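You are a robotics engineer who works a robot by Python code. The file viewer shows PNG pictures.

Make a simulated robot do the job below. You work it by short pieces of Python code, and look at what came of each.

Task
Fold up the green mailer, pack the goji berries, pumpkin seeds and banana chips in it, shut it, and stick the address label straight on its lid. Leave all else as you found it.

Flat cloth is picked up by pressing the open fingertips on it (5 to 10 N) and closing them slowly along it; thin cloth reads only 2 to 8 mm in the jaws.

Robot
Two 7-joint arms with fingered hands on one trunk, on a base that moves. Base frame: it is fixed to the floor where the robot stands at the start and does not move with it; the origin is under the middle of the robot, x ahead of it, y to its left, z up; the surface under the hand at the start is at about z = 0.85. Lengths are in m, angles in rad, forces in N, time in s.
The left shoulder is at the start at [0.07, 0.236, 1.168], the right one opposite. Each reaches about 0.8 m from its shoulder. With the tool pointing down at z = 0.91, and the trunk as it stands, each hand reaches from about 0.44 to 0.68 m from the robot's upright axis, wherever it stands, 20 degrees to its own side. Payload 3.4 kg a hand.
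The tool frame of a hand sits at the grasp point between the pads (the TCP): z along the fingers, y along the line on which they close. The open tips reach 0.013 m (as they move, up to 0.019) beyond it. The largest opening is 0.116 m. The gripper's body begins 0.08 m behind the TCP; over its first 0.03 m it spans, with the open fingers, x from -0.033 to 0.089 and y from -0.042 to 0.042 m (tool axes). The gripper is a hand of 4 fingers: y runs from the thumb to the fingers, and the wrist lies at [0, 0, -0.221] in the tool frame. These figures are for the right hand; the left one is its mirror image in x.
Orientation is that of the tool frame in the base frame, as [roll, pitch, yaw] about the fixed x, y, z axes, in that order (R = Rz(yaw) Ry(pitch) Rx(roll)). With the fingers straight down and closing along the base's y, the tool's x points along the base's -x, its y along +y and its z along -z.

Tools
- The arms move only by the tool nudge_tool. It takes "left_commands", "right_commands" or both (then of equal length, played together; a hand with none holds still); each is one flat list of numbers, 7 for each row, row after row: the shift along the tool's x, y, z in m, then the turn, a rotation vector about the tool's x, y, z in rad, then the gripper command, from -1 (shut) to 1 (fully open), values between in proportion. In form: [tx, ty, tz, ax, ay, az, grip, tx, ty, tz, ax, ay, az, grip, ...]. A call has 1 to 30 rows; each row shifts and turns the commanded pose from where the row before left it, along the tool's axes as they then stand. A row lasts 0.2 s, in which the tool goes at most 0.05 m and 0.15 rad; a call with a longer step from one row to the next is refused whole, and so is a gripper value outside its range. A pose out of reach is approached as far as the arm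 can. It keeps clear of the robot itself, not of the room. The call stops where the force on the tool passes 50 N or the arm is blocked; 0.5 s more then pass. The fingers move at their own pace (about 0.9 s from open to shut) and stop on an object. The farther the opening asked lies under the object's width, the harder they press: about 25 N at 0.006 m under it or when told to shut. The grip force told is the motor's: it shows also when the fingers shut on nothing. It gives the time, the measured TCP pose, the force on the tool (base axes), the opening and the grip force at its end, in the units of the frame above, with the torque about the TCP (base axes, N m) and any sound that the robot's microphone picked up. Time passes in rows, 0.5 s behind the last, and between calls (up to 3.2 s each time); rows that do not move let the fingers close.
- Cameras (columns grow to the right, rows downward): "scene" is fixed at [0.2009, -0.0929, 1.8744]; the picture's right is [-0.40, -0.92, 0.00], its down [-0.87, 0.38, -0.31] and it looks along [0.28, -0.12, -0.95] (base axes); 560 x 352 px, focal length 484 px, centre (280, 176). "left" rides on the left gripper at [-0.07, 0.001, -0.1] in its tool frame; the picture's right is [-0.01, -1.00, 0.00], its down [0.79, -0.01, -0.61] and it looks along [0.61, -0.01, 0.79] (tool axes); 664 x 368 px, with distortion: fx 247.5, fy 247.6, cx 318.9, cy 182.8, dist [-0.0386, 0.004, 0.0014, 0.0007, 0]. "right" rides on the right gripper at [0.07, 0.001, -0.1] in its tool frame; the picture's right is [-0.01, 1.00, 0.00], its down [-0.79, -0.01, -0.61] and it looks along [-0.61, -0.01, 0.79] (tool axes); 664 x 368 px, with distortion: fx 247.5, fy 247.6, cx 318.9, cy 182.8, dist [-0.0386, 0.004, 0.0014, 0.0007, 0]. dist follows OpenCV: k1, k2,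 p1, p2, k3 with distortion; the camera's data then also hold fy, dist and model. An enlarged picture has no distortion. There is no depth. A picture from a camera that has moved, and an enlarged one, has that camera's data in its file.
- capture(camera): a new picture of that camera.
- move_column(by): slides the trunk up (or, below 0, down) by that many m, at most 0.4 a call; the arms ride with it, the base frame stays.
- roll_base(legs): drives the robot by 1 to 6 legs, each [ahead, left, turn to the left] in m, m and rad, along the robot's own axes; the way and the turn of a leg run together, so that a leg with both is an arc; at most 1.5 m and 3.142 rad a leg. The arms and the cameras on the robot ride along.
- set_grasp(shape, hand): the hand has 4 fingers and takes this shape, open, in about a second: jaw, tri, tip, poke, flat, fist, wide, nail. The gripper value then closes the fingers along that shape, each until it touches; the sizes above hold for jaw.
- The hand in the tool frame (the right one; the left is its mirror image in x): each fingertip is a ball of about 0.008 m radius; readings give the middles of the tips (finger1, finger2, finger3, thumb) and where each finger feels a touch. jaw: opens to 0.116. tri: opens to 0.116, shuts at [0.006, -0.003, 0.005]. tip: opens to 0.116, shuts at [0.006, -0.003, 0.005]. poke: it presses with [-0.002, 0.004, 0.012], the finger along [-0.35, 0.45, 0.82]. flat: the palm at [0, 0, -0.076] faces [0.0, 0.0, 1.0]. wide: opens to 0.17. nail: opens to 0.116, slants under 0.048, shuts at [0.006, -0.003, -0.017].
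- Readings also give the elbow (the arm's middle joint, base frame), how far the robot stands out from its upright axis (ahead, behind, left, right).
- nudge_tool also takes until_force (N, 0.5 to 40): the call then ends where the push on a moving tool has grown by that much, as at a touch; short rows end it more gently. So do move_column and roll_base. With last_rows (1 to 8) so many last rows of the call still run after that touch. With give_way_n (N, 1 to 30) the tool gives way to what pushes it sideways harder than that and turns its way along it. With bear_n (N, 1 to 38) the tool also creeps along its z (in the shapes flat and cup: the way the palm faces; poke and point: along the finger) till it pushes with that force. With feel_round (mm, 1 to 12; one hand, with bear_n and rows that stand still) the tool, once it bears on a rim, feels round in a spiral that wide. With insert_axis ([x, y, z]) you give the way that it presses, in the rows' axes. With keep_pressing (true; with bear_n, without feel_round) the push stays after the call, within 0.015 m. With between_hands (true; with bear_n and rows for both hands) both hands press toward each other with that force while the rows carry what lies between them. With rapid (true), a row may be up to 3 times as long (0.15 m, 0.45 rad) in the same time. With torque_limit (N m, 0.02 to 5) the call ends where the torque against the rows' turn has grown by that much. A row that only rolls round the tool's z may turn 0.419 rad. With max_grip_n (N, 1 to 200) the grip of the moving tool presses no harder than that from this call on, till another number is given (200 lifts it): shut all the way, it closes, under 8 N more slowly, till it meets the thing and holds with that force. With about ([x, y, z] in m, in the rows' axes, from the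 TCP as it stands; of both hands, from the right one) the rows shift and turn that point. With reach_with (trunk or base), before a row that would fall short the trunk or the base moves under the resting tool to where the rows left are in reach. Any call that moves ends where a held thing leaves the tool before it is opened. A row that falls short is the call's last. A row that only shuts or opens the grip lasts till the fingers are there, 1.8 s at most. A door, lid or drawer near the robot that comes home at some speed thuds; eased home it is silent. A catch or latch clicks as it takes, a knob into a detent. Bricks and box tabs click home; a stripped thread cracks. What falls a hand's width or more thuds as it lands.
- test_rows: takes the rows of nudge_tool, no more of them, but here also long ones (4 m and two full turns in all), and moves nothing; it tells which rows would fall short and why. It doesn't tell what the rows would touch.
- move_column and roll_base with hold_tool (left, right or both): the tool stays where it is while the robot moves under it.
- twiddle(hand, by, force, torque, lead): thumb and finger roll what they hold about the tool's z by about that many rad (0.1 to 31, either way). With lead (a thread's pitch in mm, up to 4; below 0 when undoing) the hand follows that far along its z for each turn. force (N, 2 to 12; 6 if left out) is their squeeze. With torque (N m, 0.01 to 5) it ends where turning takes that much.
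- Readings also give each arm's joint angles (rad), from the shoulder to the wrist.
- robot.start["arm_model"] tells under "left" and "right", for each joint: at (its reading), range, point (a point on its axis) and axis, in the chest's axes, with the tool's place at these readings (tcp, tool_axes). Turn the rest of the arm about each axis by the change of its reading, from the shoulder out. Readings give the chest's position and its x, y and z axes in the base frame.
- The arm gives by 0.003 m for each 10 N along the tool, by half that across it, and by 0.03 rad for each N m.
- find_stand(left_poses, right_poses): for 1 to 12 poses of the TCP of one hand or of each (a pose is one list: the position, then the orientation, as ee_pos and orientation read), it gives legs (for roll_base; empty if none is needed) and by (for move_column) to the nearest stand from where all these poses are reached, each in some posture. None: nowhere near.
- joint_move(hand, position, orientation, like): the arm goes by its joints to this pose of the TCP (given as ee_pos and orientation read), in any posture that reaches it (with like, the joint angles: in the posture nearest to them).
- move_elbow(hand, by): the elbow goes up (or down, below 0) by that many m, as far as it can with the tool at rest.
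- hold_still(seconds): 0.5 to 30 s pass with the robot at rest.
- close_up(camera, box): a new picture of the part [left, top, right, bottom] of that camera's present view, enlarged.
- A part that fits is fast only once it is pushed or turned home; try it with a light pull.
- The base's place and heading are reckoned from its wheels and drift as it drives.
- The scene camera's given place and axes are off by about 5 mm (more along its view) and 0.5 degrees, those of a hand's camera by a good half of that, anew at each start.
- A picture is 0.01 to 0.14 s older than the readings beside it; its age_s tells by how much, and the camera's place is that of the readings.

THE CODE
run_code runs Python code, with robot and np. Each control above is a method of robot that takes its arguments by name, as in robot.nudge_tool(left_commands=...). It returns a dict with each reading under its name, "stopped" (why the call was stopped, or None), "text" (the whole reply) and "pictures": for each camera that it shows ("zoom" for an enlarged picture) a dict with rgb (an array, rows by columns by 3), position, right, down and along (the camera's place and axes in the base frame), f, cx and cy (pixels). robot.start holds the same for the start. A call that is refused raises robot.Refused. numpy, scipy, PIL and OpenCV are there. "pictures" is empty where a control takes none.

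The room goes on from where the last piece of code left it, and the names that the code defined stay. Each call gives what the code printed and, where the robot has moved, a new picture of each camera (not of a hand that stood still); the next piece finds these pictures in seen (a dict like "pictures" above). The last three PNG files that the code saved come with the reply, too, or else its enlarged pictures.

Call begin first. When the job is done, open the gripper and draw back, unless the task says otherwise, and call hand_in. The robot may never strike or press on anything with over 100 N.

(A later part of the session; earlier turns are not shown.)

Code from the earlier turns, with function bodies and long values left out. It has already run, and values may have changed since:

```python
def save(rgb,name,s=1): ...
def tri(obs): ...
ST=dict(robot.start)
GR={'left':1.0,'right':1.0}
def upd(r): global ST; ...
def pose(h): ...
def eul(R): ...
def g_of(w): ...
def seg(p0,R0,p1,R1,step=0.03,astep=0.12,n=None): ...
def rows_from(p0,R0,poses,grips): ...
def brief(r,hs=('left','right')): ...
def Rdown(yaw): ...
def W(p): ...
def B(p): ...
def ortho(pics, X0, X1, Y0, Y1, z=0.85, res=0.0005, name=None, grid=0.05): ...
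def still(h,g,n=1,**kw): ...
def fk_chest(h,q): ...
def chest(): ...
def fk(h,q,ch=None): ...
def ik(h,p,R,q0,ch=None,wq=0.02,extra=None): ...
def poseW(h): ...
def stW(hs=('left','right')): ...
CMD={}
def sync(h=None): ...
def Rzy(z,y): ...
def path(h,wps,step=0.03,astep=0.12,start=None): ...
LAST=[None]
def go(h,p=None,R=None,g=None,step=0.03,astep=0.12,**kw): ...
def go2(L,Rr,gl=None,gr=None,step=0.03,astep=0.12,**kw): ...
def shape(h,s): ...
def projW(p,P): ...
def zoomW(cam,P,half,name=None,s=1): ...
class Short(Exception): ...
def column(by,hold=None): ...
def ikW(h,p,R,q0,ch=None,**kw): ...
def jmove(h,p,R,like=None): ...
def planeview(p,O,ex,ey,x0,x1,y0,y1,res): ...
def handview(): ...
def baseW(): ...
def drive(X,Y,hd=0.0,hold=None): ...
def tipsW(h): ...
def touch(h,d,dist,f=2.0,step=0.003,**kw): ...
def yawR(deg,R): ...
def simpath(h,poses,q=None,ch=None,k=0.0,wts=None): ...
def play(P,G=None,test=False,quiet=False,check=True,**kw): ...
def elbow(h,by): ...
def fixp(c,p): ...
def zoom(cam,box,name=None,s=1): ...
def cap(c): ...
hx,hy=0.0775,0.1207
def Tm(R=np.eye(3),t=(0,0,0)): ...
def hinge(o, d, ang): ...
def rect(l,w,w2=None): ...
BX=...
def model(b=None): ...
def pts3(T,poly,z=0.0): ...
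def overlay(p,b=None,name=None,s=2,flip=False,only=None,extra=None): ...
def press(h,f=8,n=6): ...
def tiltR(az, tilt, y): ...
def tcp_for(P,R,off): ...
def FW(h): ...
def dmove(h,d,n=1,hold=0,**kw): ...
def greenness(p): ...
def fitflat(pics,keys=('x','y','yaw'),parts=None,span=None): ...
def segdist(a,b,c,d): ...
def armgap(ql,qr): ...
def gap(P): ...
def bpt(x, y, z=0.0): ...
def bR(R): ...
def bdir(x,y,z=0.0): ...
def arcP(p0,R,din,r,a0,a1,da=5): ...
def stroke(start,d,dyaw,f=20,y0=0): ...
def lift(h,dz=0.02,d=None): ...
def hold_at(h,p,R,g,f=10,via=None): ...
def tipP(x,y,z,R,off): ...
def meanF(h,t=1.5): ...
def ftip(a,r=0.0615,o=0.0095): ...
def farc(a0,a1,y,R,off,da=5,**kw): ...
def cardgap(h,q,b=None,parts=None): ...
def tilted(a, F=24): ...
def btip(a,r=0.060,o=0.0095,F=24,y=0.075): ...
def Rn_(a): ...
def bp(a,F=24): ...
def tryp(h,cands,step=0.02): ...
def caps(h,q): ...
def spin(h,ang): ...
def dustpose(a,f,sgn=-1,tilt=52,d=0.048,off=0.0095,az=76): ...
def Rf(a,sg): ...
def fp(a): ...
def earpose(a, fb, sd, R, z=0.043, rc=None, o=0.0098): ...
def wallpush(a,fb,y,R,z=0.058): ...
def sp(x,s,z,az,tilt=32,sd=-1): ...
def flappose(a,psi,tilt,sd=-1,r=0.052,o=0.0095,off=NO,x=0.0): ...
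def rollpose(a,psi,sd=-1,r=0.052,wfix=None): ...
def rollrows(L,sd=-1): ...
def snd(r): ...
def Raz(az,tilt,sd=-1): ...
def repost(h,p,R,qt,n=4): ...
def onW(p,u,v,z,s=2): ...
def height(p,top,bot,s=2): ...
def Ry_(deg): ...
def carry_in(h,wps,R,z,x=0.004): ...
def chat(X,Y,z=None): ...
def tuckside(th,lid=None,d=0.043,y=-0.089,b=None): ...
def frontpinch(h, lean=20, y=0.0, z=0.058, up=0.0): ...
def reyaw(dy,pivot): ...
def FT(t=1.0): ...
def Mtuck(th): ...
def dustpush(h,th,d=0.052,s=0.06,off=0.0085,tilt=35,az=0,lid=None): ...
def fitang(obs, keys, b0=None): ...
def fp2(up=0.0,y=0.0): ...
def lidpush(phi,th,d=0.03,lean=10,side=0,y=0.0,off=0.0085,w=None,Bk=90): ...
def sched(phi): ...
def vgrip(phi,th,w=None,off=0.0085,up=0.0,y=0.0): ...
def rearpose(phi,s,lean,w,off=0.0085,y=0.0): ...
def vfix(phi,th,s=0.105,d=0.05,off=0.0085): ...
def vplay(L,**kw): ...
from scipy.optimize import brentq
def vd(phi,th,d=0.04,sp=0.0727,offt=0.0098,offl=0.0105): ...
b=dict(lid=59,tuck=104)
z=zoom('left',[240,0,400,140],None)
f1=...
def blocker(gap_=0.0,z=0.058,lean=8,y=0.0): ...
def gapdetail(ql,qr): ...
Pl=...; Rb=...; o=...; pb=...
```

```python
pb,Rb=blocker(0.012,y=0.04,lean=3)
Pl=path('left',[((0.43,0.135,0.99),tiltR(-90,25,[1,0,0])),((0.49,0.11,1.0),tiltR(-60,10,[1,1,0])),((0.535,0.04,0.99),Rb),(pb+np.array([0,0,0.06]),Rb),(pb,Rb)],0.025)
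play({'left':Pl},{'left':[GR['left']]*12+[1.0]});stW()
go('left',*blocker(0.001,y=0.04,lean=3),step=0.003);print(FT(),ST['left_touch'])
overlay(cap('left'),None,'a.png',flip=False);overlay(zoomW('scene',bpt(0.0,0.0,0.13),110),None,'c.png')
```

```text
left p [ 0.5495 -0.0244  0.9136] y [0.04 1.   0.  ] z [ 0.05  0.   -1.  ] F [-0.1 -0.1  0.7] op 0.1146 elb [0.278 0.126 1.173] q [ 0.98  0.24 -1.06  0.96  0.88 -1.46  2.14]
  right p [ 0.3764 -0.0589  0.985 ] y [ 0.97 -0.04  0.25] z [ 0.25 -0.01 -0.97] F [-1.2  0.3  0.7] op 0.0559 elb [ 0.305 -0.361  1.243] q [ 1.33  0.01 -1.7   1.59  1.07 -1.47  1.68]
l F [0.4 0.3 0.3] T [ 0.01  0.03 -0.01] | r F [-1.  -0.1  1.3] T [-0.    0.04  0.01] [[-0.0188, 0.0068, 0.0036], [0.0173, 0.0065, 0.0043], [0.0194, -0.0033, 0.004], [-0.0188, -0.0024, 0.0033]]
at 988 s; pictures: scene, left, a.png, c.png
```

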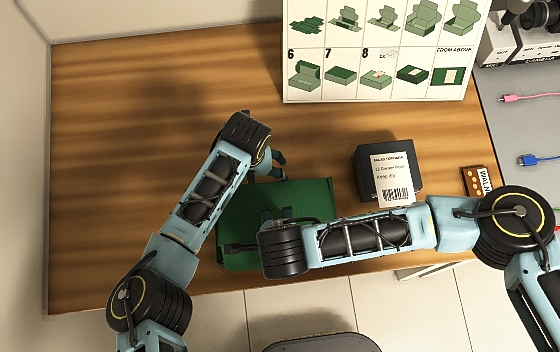

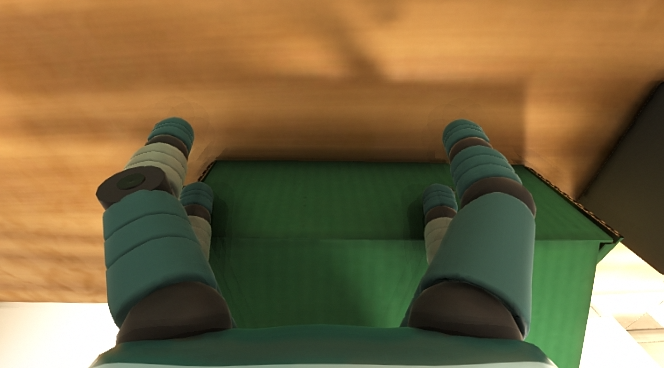

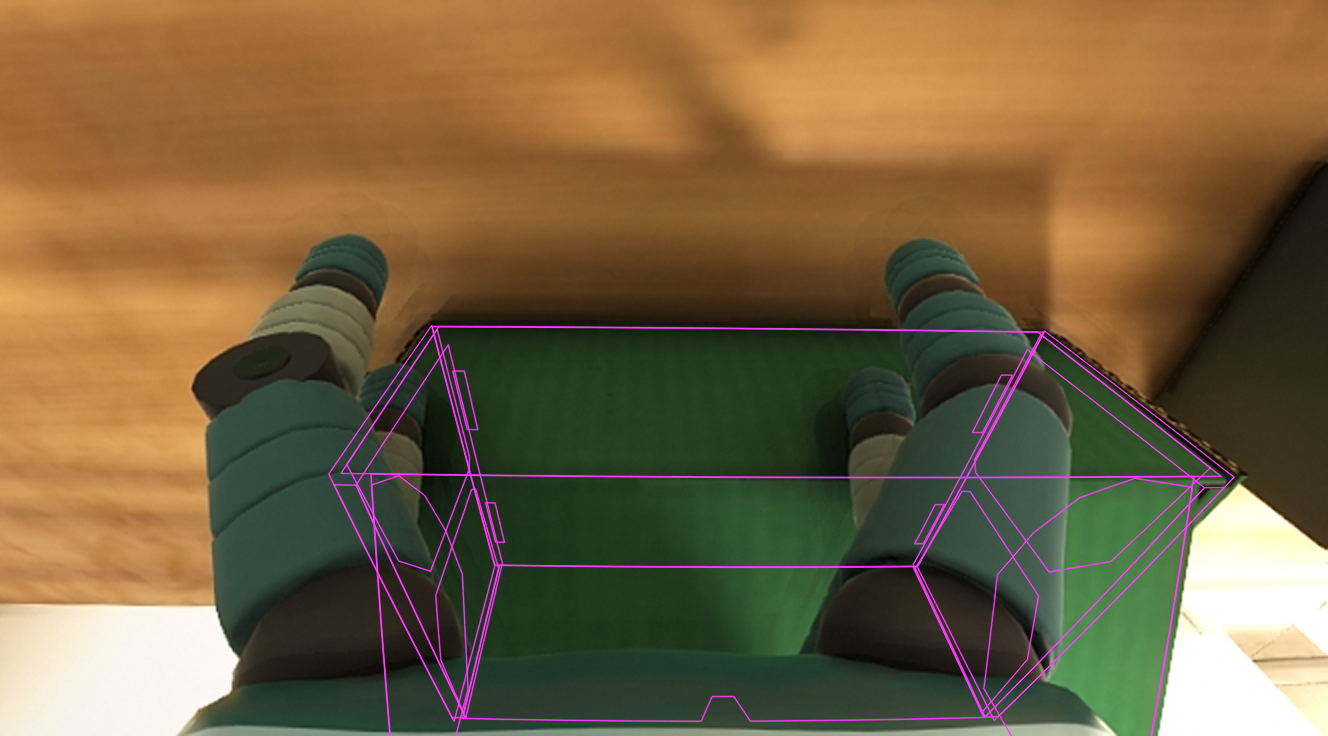

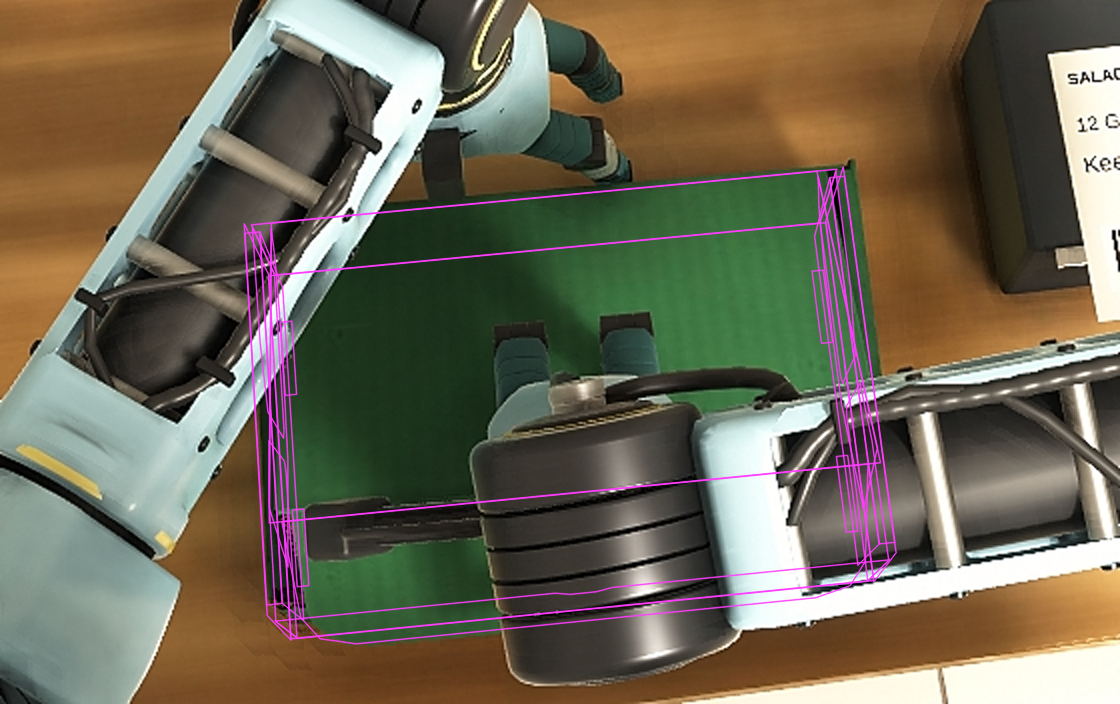

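```python
M=model();T=np.linalg.inv(M['tuck'][0]);TL=np.linalg.inv(M['lid'][0])
for t in tipsW('right'): print(np.round((T@np.append(t,1))[:3],4),np.round((TL@np.append(t,1))[:3],4))
print(np.round(vd(62,86)[0],4),np.round(CMD['right'][0],4))
play({'right':[vd(a,b_) for a,b_ in ((61.5,88),(60.5,91),(60,94),(59.5,97),(59,100),(59,102.5),(59,105))]});print(FT(),ST['right_opening']);print(ST['right_touch'])
b=dict(lid=59,tuck=105)
overlay(cap('right'),b,'b.png');z=zoomW('scene',bpt(-0.065,0.085,0.09),30);overlay(z,b,'c.png');save(z['rgb'],'a.png',2)
```

```text
[-0.0137  0.0172  0.0376] [ 0.1111  0.0172 -0.0106]
[-0.0134 -0.0205  0.0366] [ 0.1121 -0.0205 -0.0103]
[ 0.0404 -0.0198 -0.0113] [ 0.1643 -0.0198  0.0393]
[ 0.0391  0.0181 -0.0121] [0.1649 0.0181 0.038 ]
[ 0.3786 -0.058   0.9846] [ 0.3774 -0.0585  0.9842]
l F [1.8 0.1 0.2] T [-0.01  0.03 -0.01] | r F [-3.6  0.9  1.4] T [ 0.01  0.1  -0.03] 0.056
[None, None, [-0.0191, -0.0311, 0.0091], [0.0189, -0.031, 0.0087]]
at 991 s; pictures: scene, right, b.png, c.png, a.png
```

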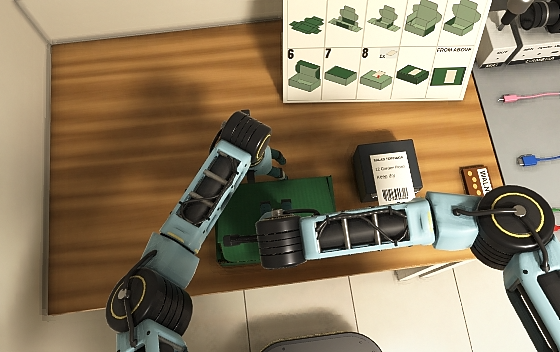

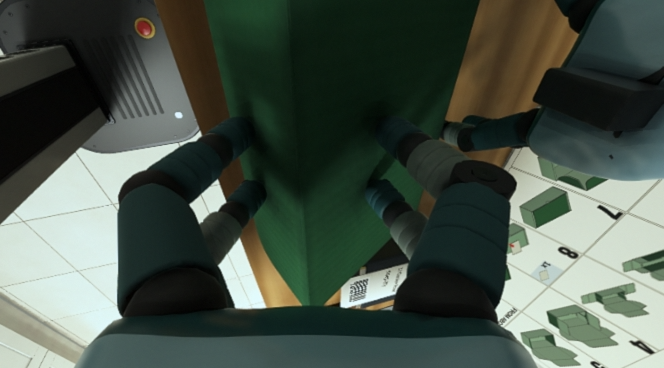

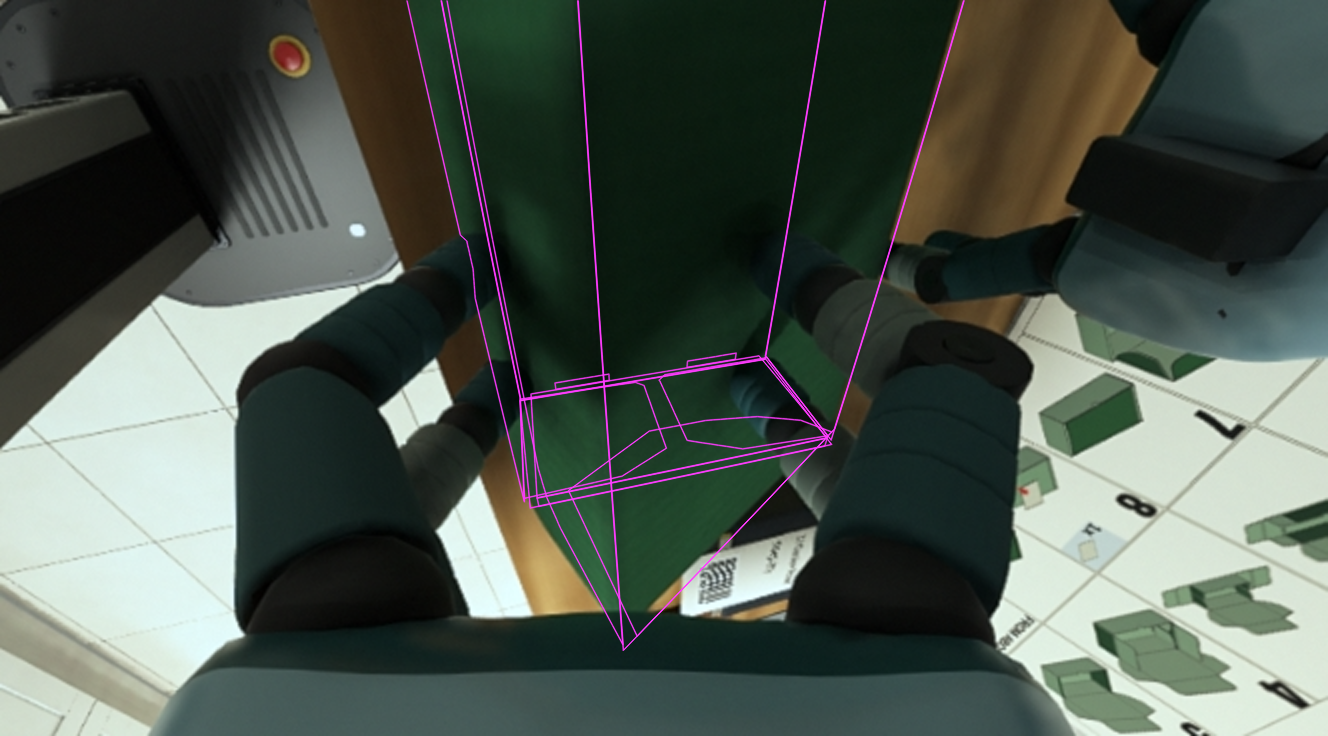

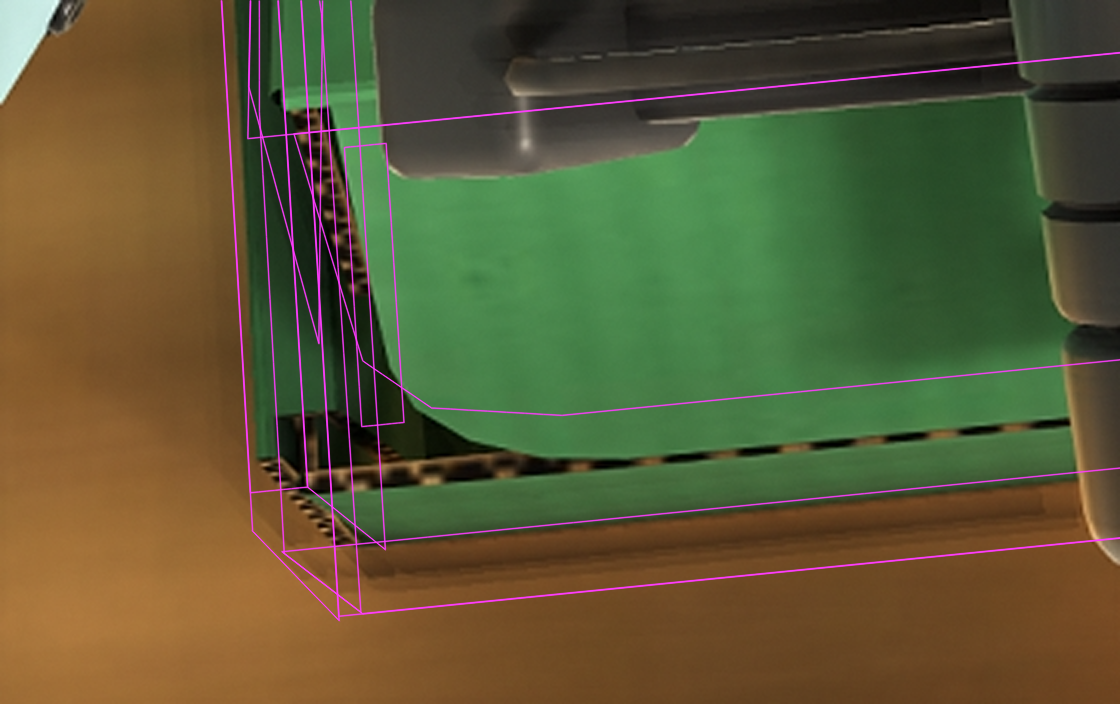

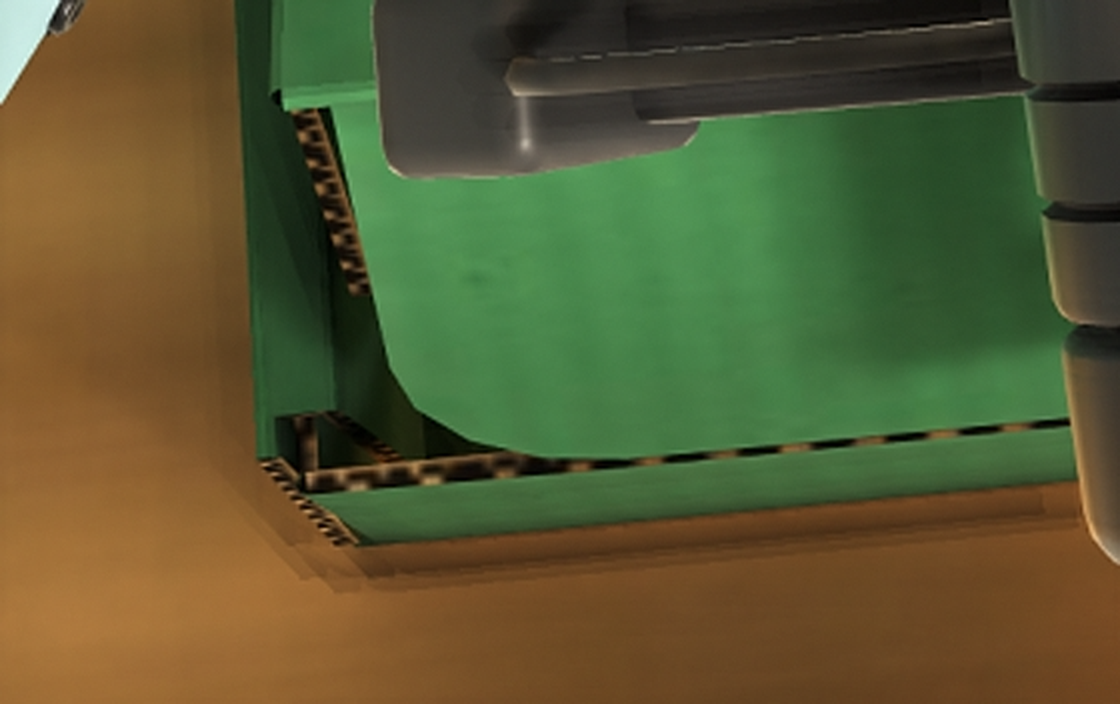

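```python
P=[]
for i in range(3):
    BX['x']+=0.0015;P.append(vd(59,105))
play({'right':P});print(FT(),ST['right_opening']);print(ST['right_touch'])
b=dict(lid=59,tuck=105)
overlay(cap('right'),b,'b.png');z=zoomW('scene',bpt(-0.065,0.085,0.09),30);overlay(z,b,'c.png');save(z['rgb'],'a.png',2)
```

```text
l F [ 2.2  0.5 -0.2] T [-0.01  0.03  0.03] | r F [-2.8  0.1  2.4] T [0.01 0.07 0.04] 0.0555
[None, None, [-0.0186, -0.0295, 0.0078], [0.0183, -0.0302, 0.0084]]
at 993 s; pictures: scene, right, b.png, c.png, a.png
```

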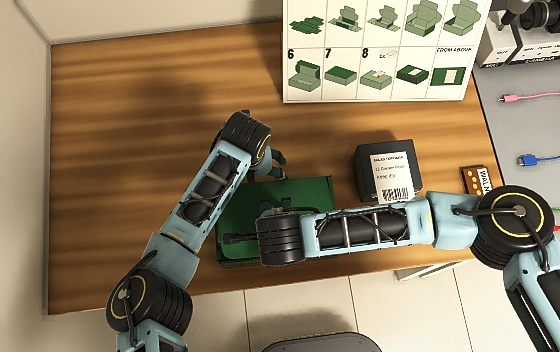

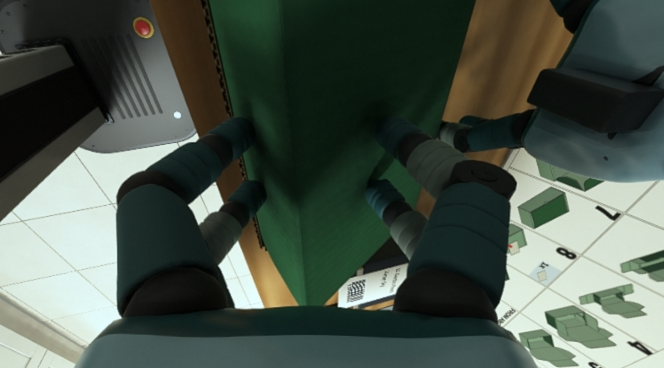

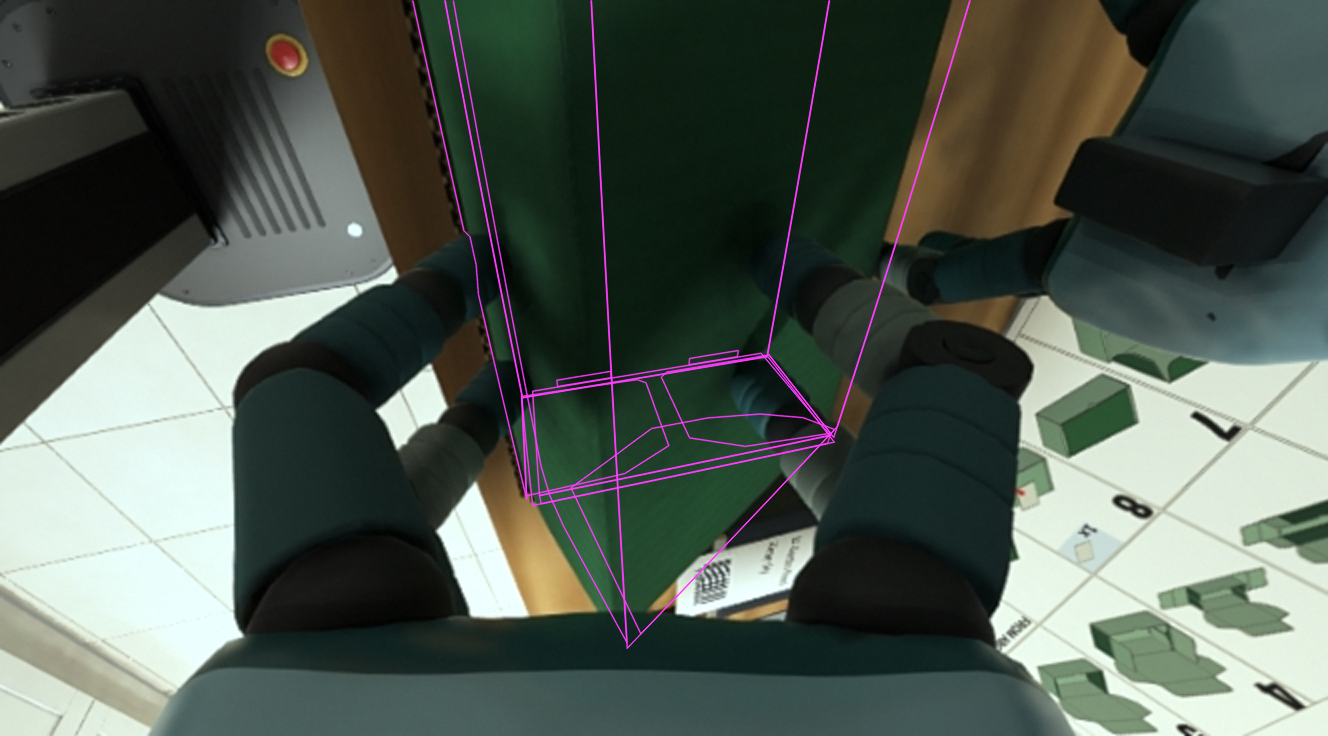

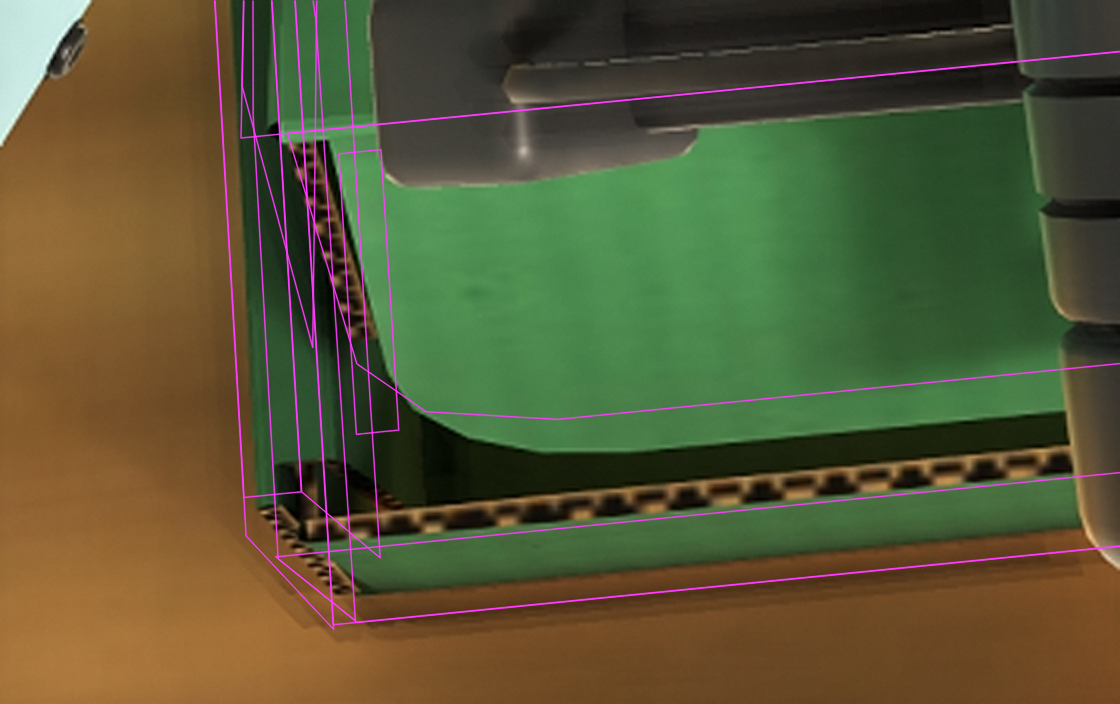

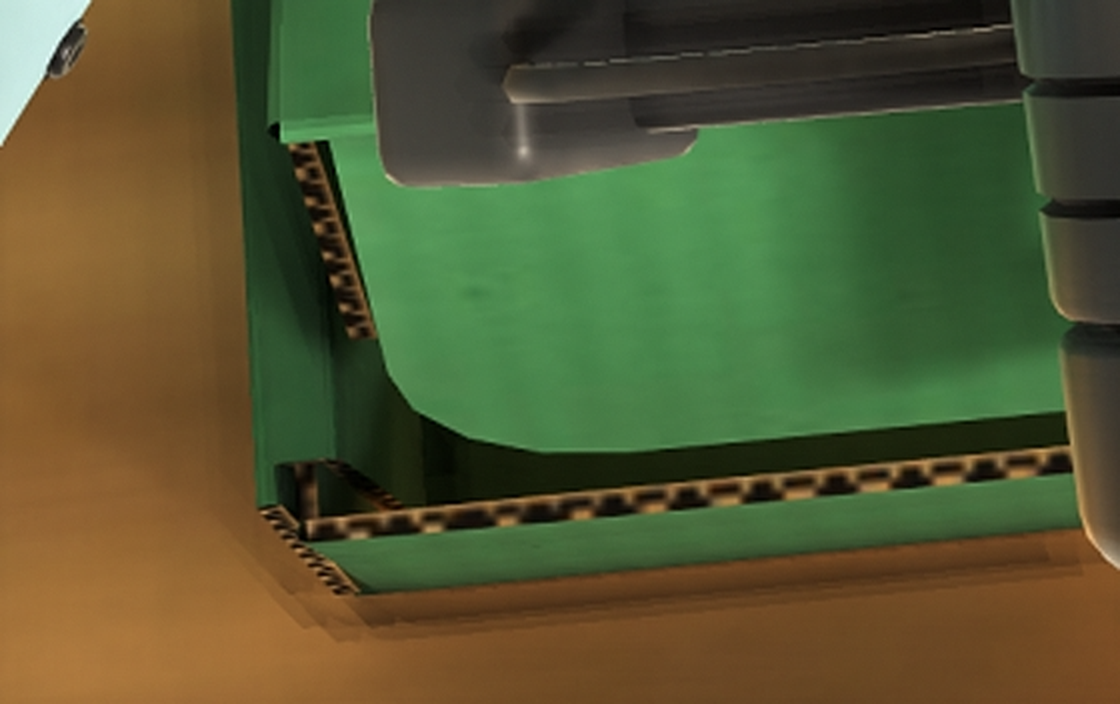

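```python
play({'right':[vd(a,b_) for a,b_ in ((60.5,105),(62,105),(63.5,104.5),(65,104))]});print(FT())
play({'right':[vd(a,b_) for a,b_ in ((66.5,103.5),(68,103),(69,102.5))]});print(FT());print(ST['right_touch'])
b=dict(lid=69,tuck=102.5)
overlay(cap('right'),b,'b.png');z=zoomW('scene',bpt(-0.065,0.085,0.09),30);overlay(z,b,'c.png');save(z['rgb'],'a.png',2)
```

```text
l F [ 2.4 -0.1 -0.8] T [-0.    0.05 -0.02] | r F [-2.5 -1.7  2.1] T [-0.04  0.1   0.  ]
l F [ 2.5 -0.1  0.3] T [-0.02  0.03  0.01] | r F [-2.6 -0.   0.2] T [0.02 0.05 0.01]
[None, None, [-0.0193, -0.0304, 0.0078], [0.0186, -0.0298, 0.0089]]
at 997 s; pictures: scene, right, b.png, c.png, a.png
```

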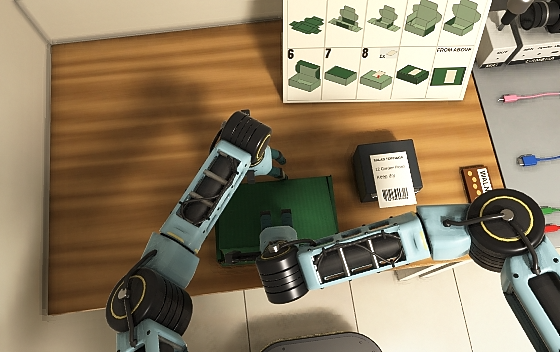

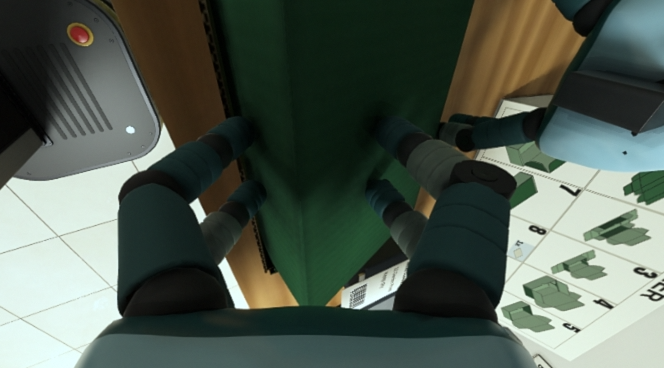

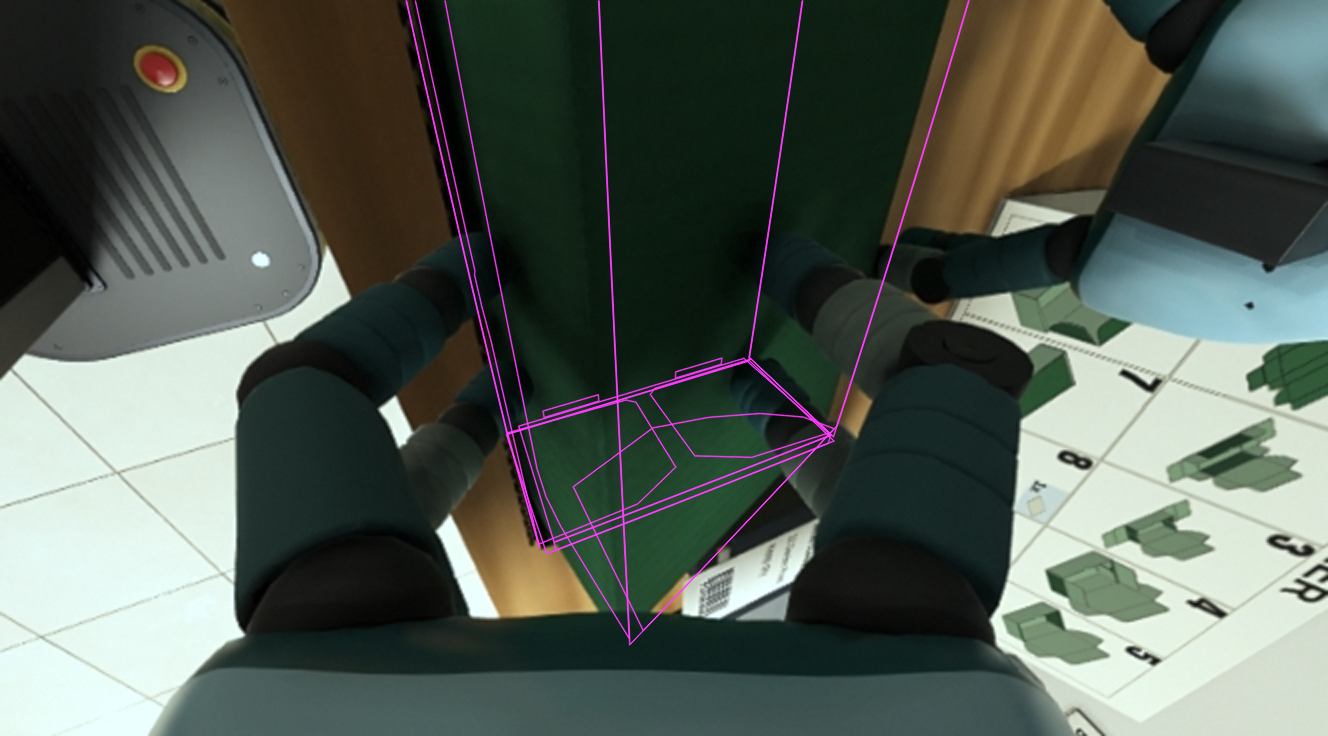

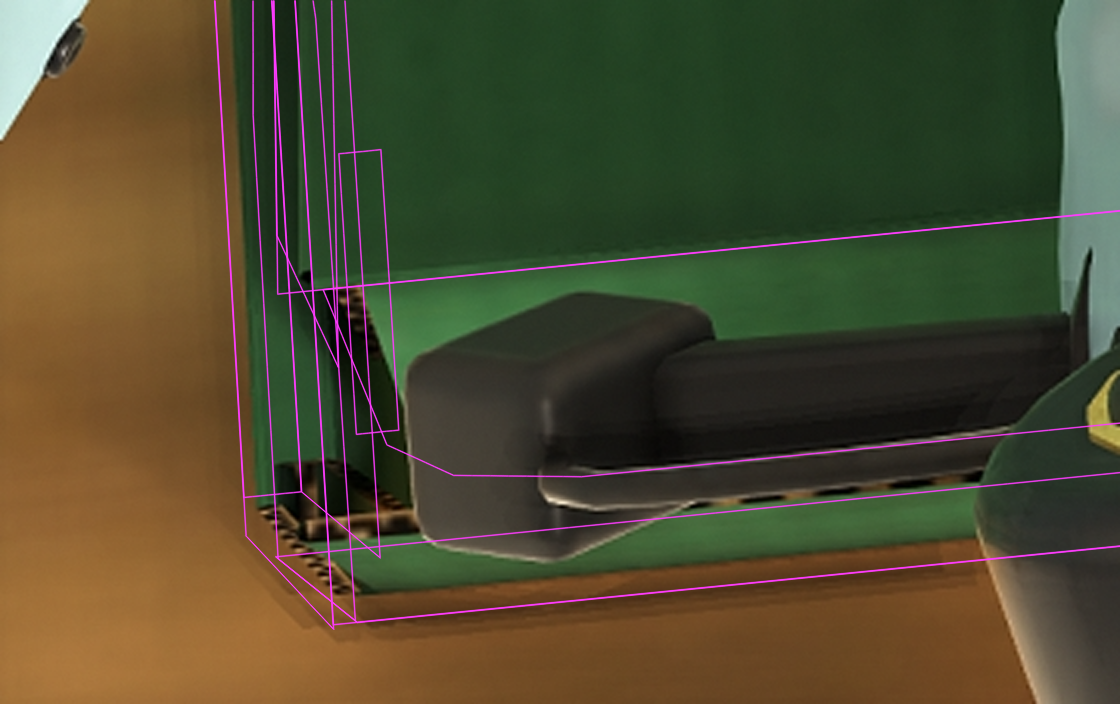

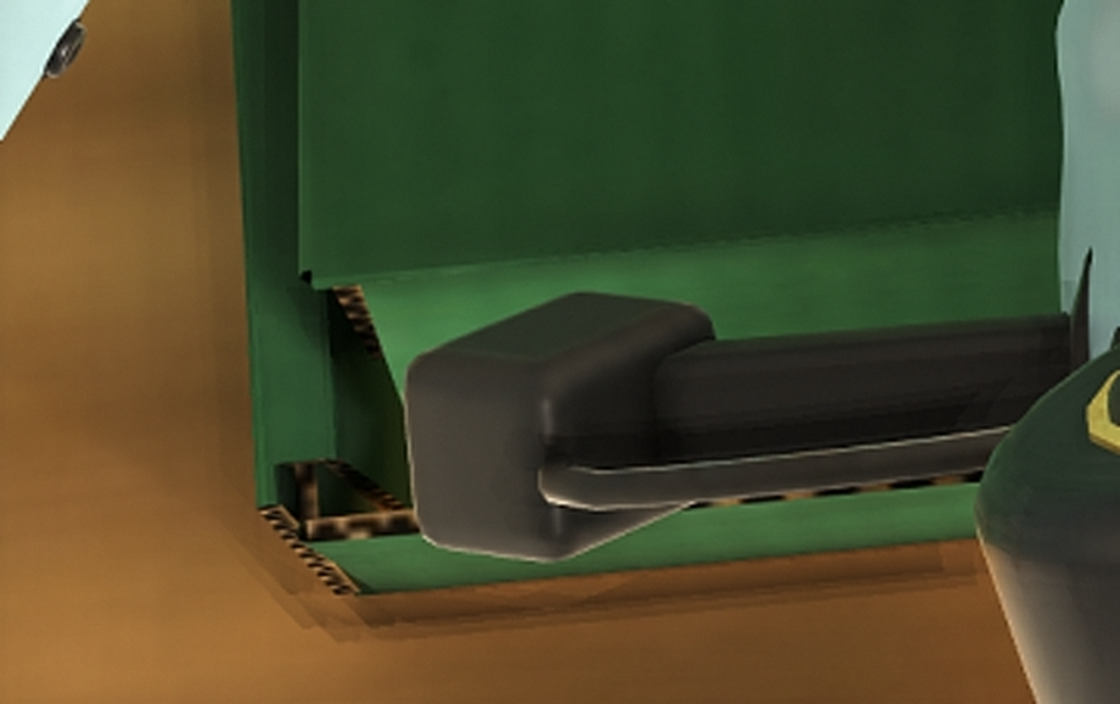

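```python
TL=np.linalg.inv(model(dict(lid=70))['lid'][0]);loc=[(TL@np.append(t,1))[:3] for t in tipsW('right')];print(np.round(loc,4))
s0=float(np.mean([loc[0][0],loc[1][0]]));l0=np.degrees(np.arcsin(CMD['right'][1][2,1]));print(s0,l0)
P=[rearpose(70.5+0.4*i,s0,l,0.0567,off=0.0095) for i,l in enumerate(np.linspace(l0,9,6))]
print('gap',gap({'right':P}))
play({'right':P});print(FT(),ST['right_touch'])
pb,Rb=CMD['left']
play({'left':path('left',[(pb+bdir([0.012,0,0.01]) if False else pb+np.array([0.012,0,0.01]),None),(pb+np.array([0.01,0.02,0.08]),None),((0.52,0.08,1.0),None),((0.47,0.135,1.0),tiltR(-60,10,[1,1,0])),((0.42,0.15,1.0),tiltR(-90,25,[1,0,0]))],0.025)})
P=[rearpose(ph,s0,np.interp(ph,[73,85],[9,0]),0.0567,off=0.0095) for ph in np.arange(74,85,2)]
play({'right':P});print(FT(),ST['right_touch'],snd(LAST[0]))
b=dict(lid=84,tuck=92)
overlay(cap('right'),b,'a.png');overlay(cap('left'),b,'b.png');overlay(zoomW('scene',bpt(0.0,0.0,0.13),110),b,'c.png')
```

```text
[[ 0.1012  0.0188 -0.0123]
 [ 0.1022 -0.0191 -0.0128]
 [ 0.1522 -0.0183  0.0392]
 [ 0.1529  0.0189  0.0379]]
0.10172674933489143 24.29756505408546
gap 0.025
l F [ 0.5 -0.1  0.4] T [ 0.02 -0.03  0.  ] | r F [ 1.5 -0.7  1.9] T [-0.02 -0.05 -0.01] [[0.0194, 0.033, 0.0113], [-0.0188, 0.0315, 0.01], None, None]
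l F [-0.1  0.2 -0.2] T [-0.01 -0.   -0.01] | r F [ 0.7 -0.   0.5] T [ 0.01 -0.06 -0.04] [[0.0179, 0.0401, 0.0131], None, None, None] []
at 1008 s; pictures: scene, right, left, a.png, b.png, c.png
```

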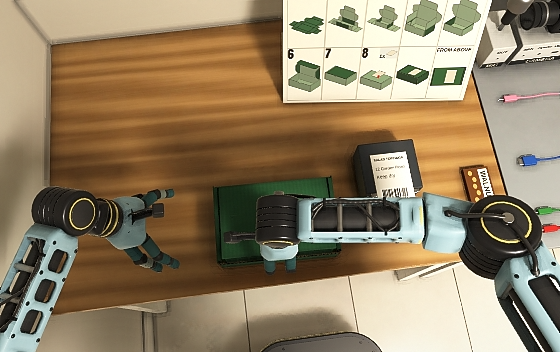

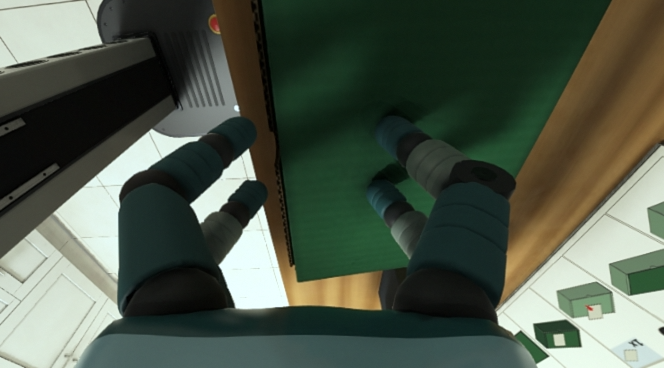

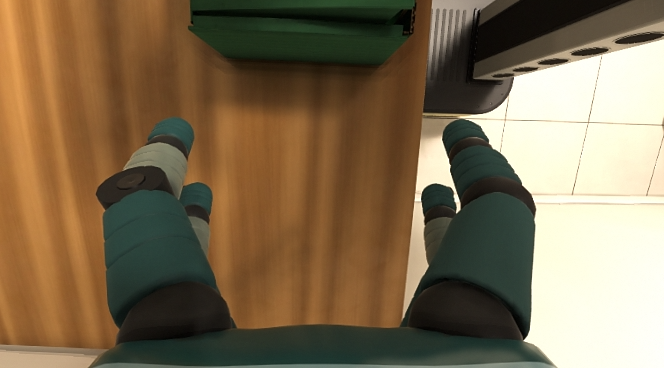

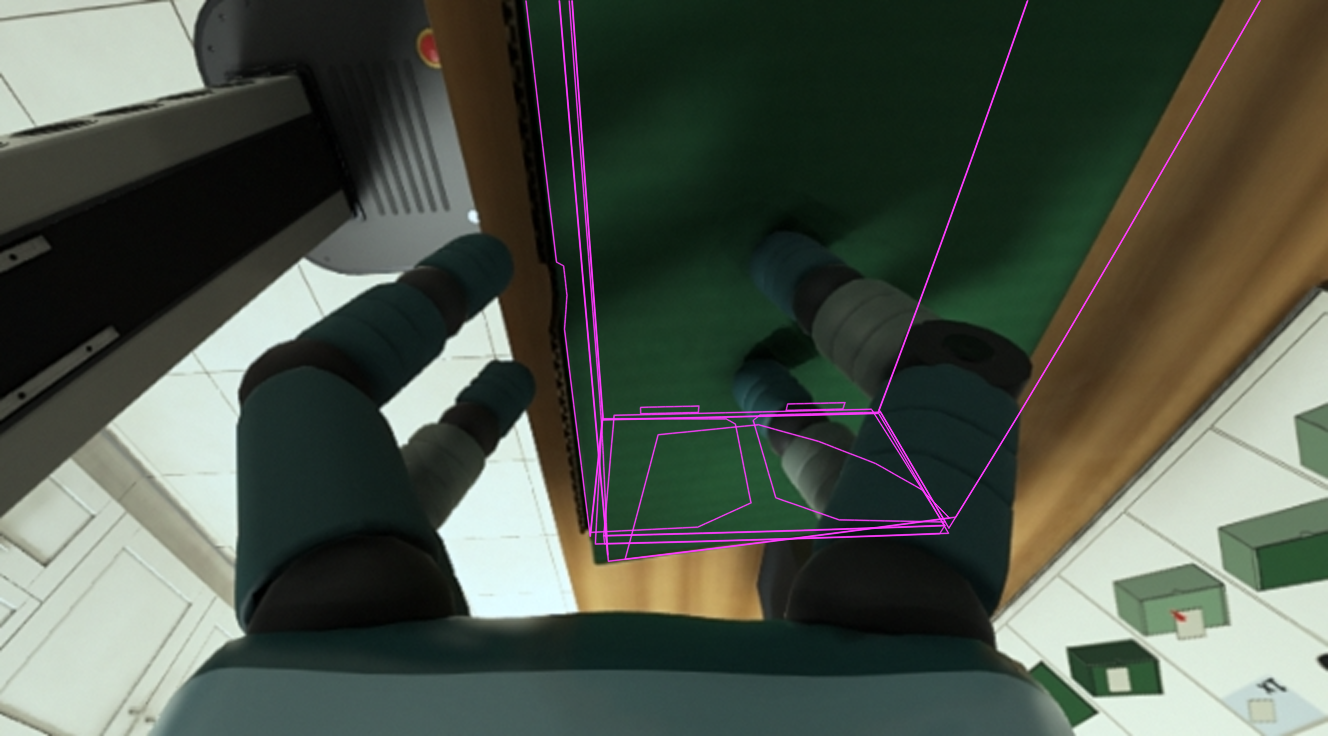

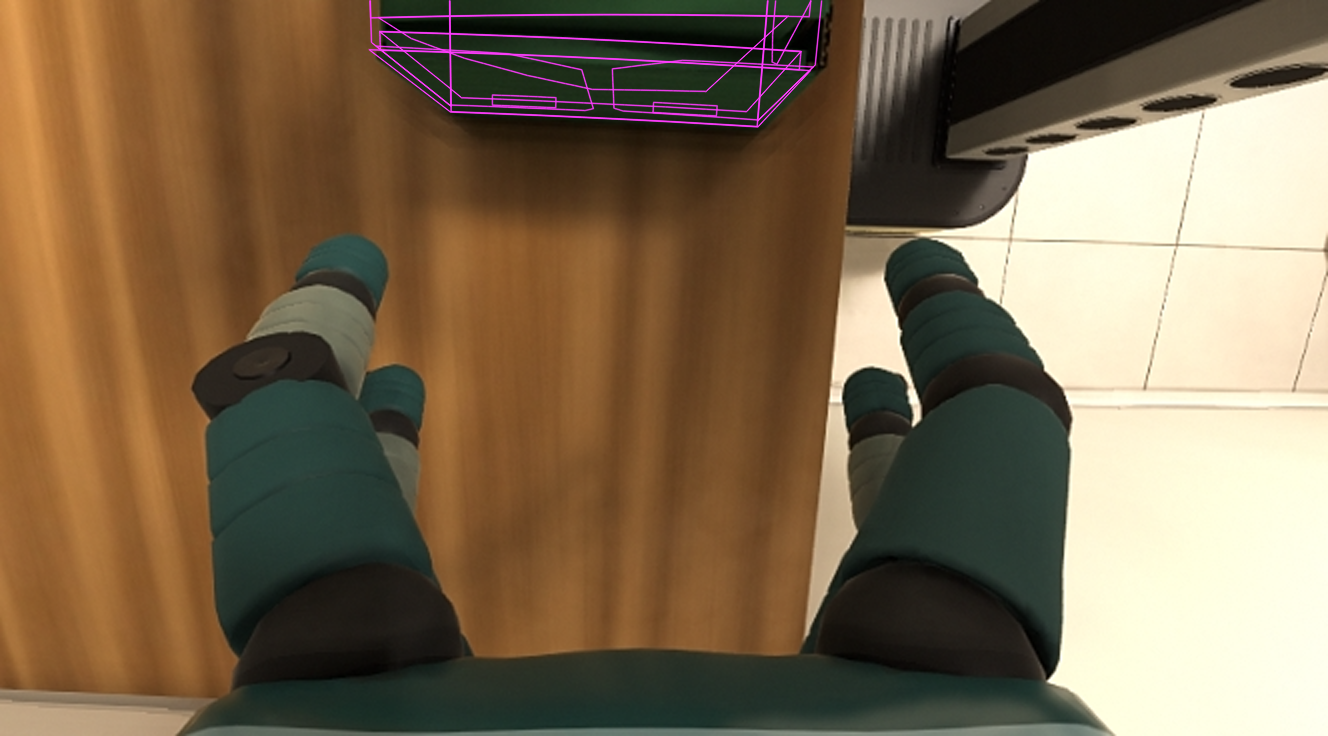

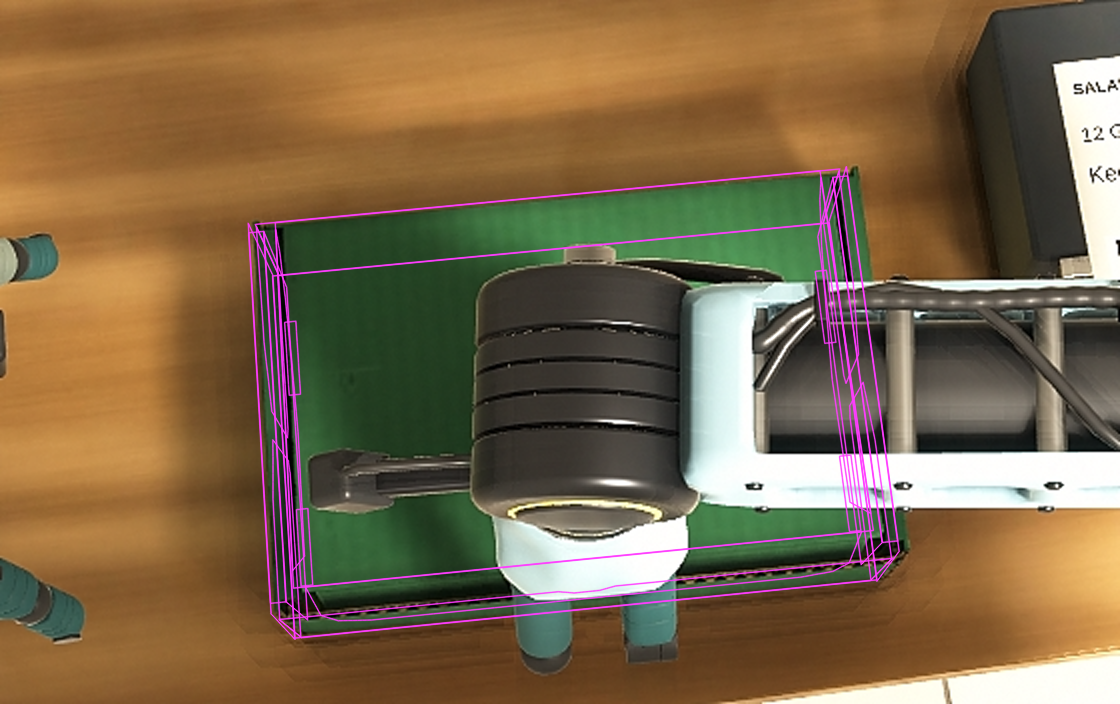

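```python
for ph in (86,88,89.5,90.5,91.5):
    r=play({'right':[rearpose(ph,s0,0,0.0567,off=0.0095)]});s_=snd(r);F=meanF('right',1.0);print(ph,np.round(F,1),np.round(tipsW('right')[0],4),s_)
    if F[2]>6: break
p,R=CMD['left'];go('left',(0.42,0.135,0.97),tiltR(-90,50,[1,0,0]),step=0.02)
b=dict(lid=90,tuck=88)
overlay(cap('right'),b,'a.png');overlay(cap('left'),b,'b.png')
```

```text
86 [0.6 0.5 1.9] [ 0.4104 -0.041   0.9476] []
88 [-0.1 -1.   0.1] [ 0.4087 -0.0394  0.9432] []
89.5 [-0.2 -0.6  1.5] [ 0.4085 -0.0399  0.9394] []
90.5 [-0.2 -0.2  2. ] [ 0.4086 -0.0391  0.9365] []
91.5 [0.1 0.  2.2] [ 0.4101 -0.0404  0.934 ] []
at 1017 s; pictures: scene, right, left, a.png, b.png
```

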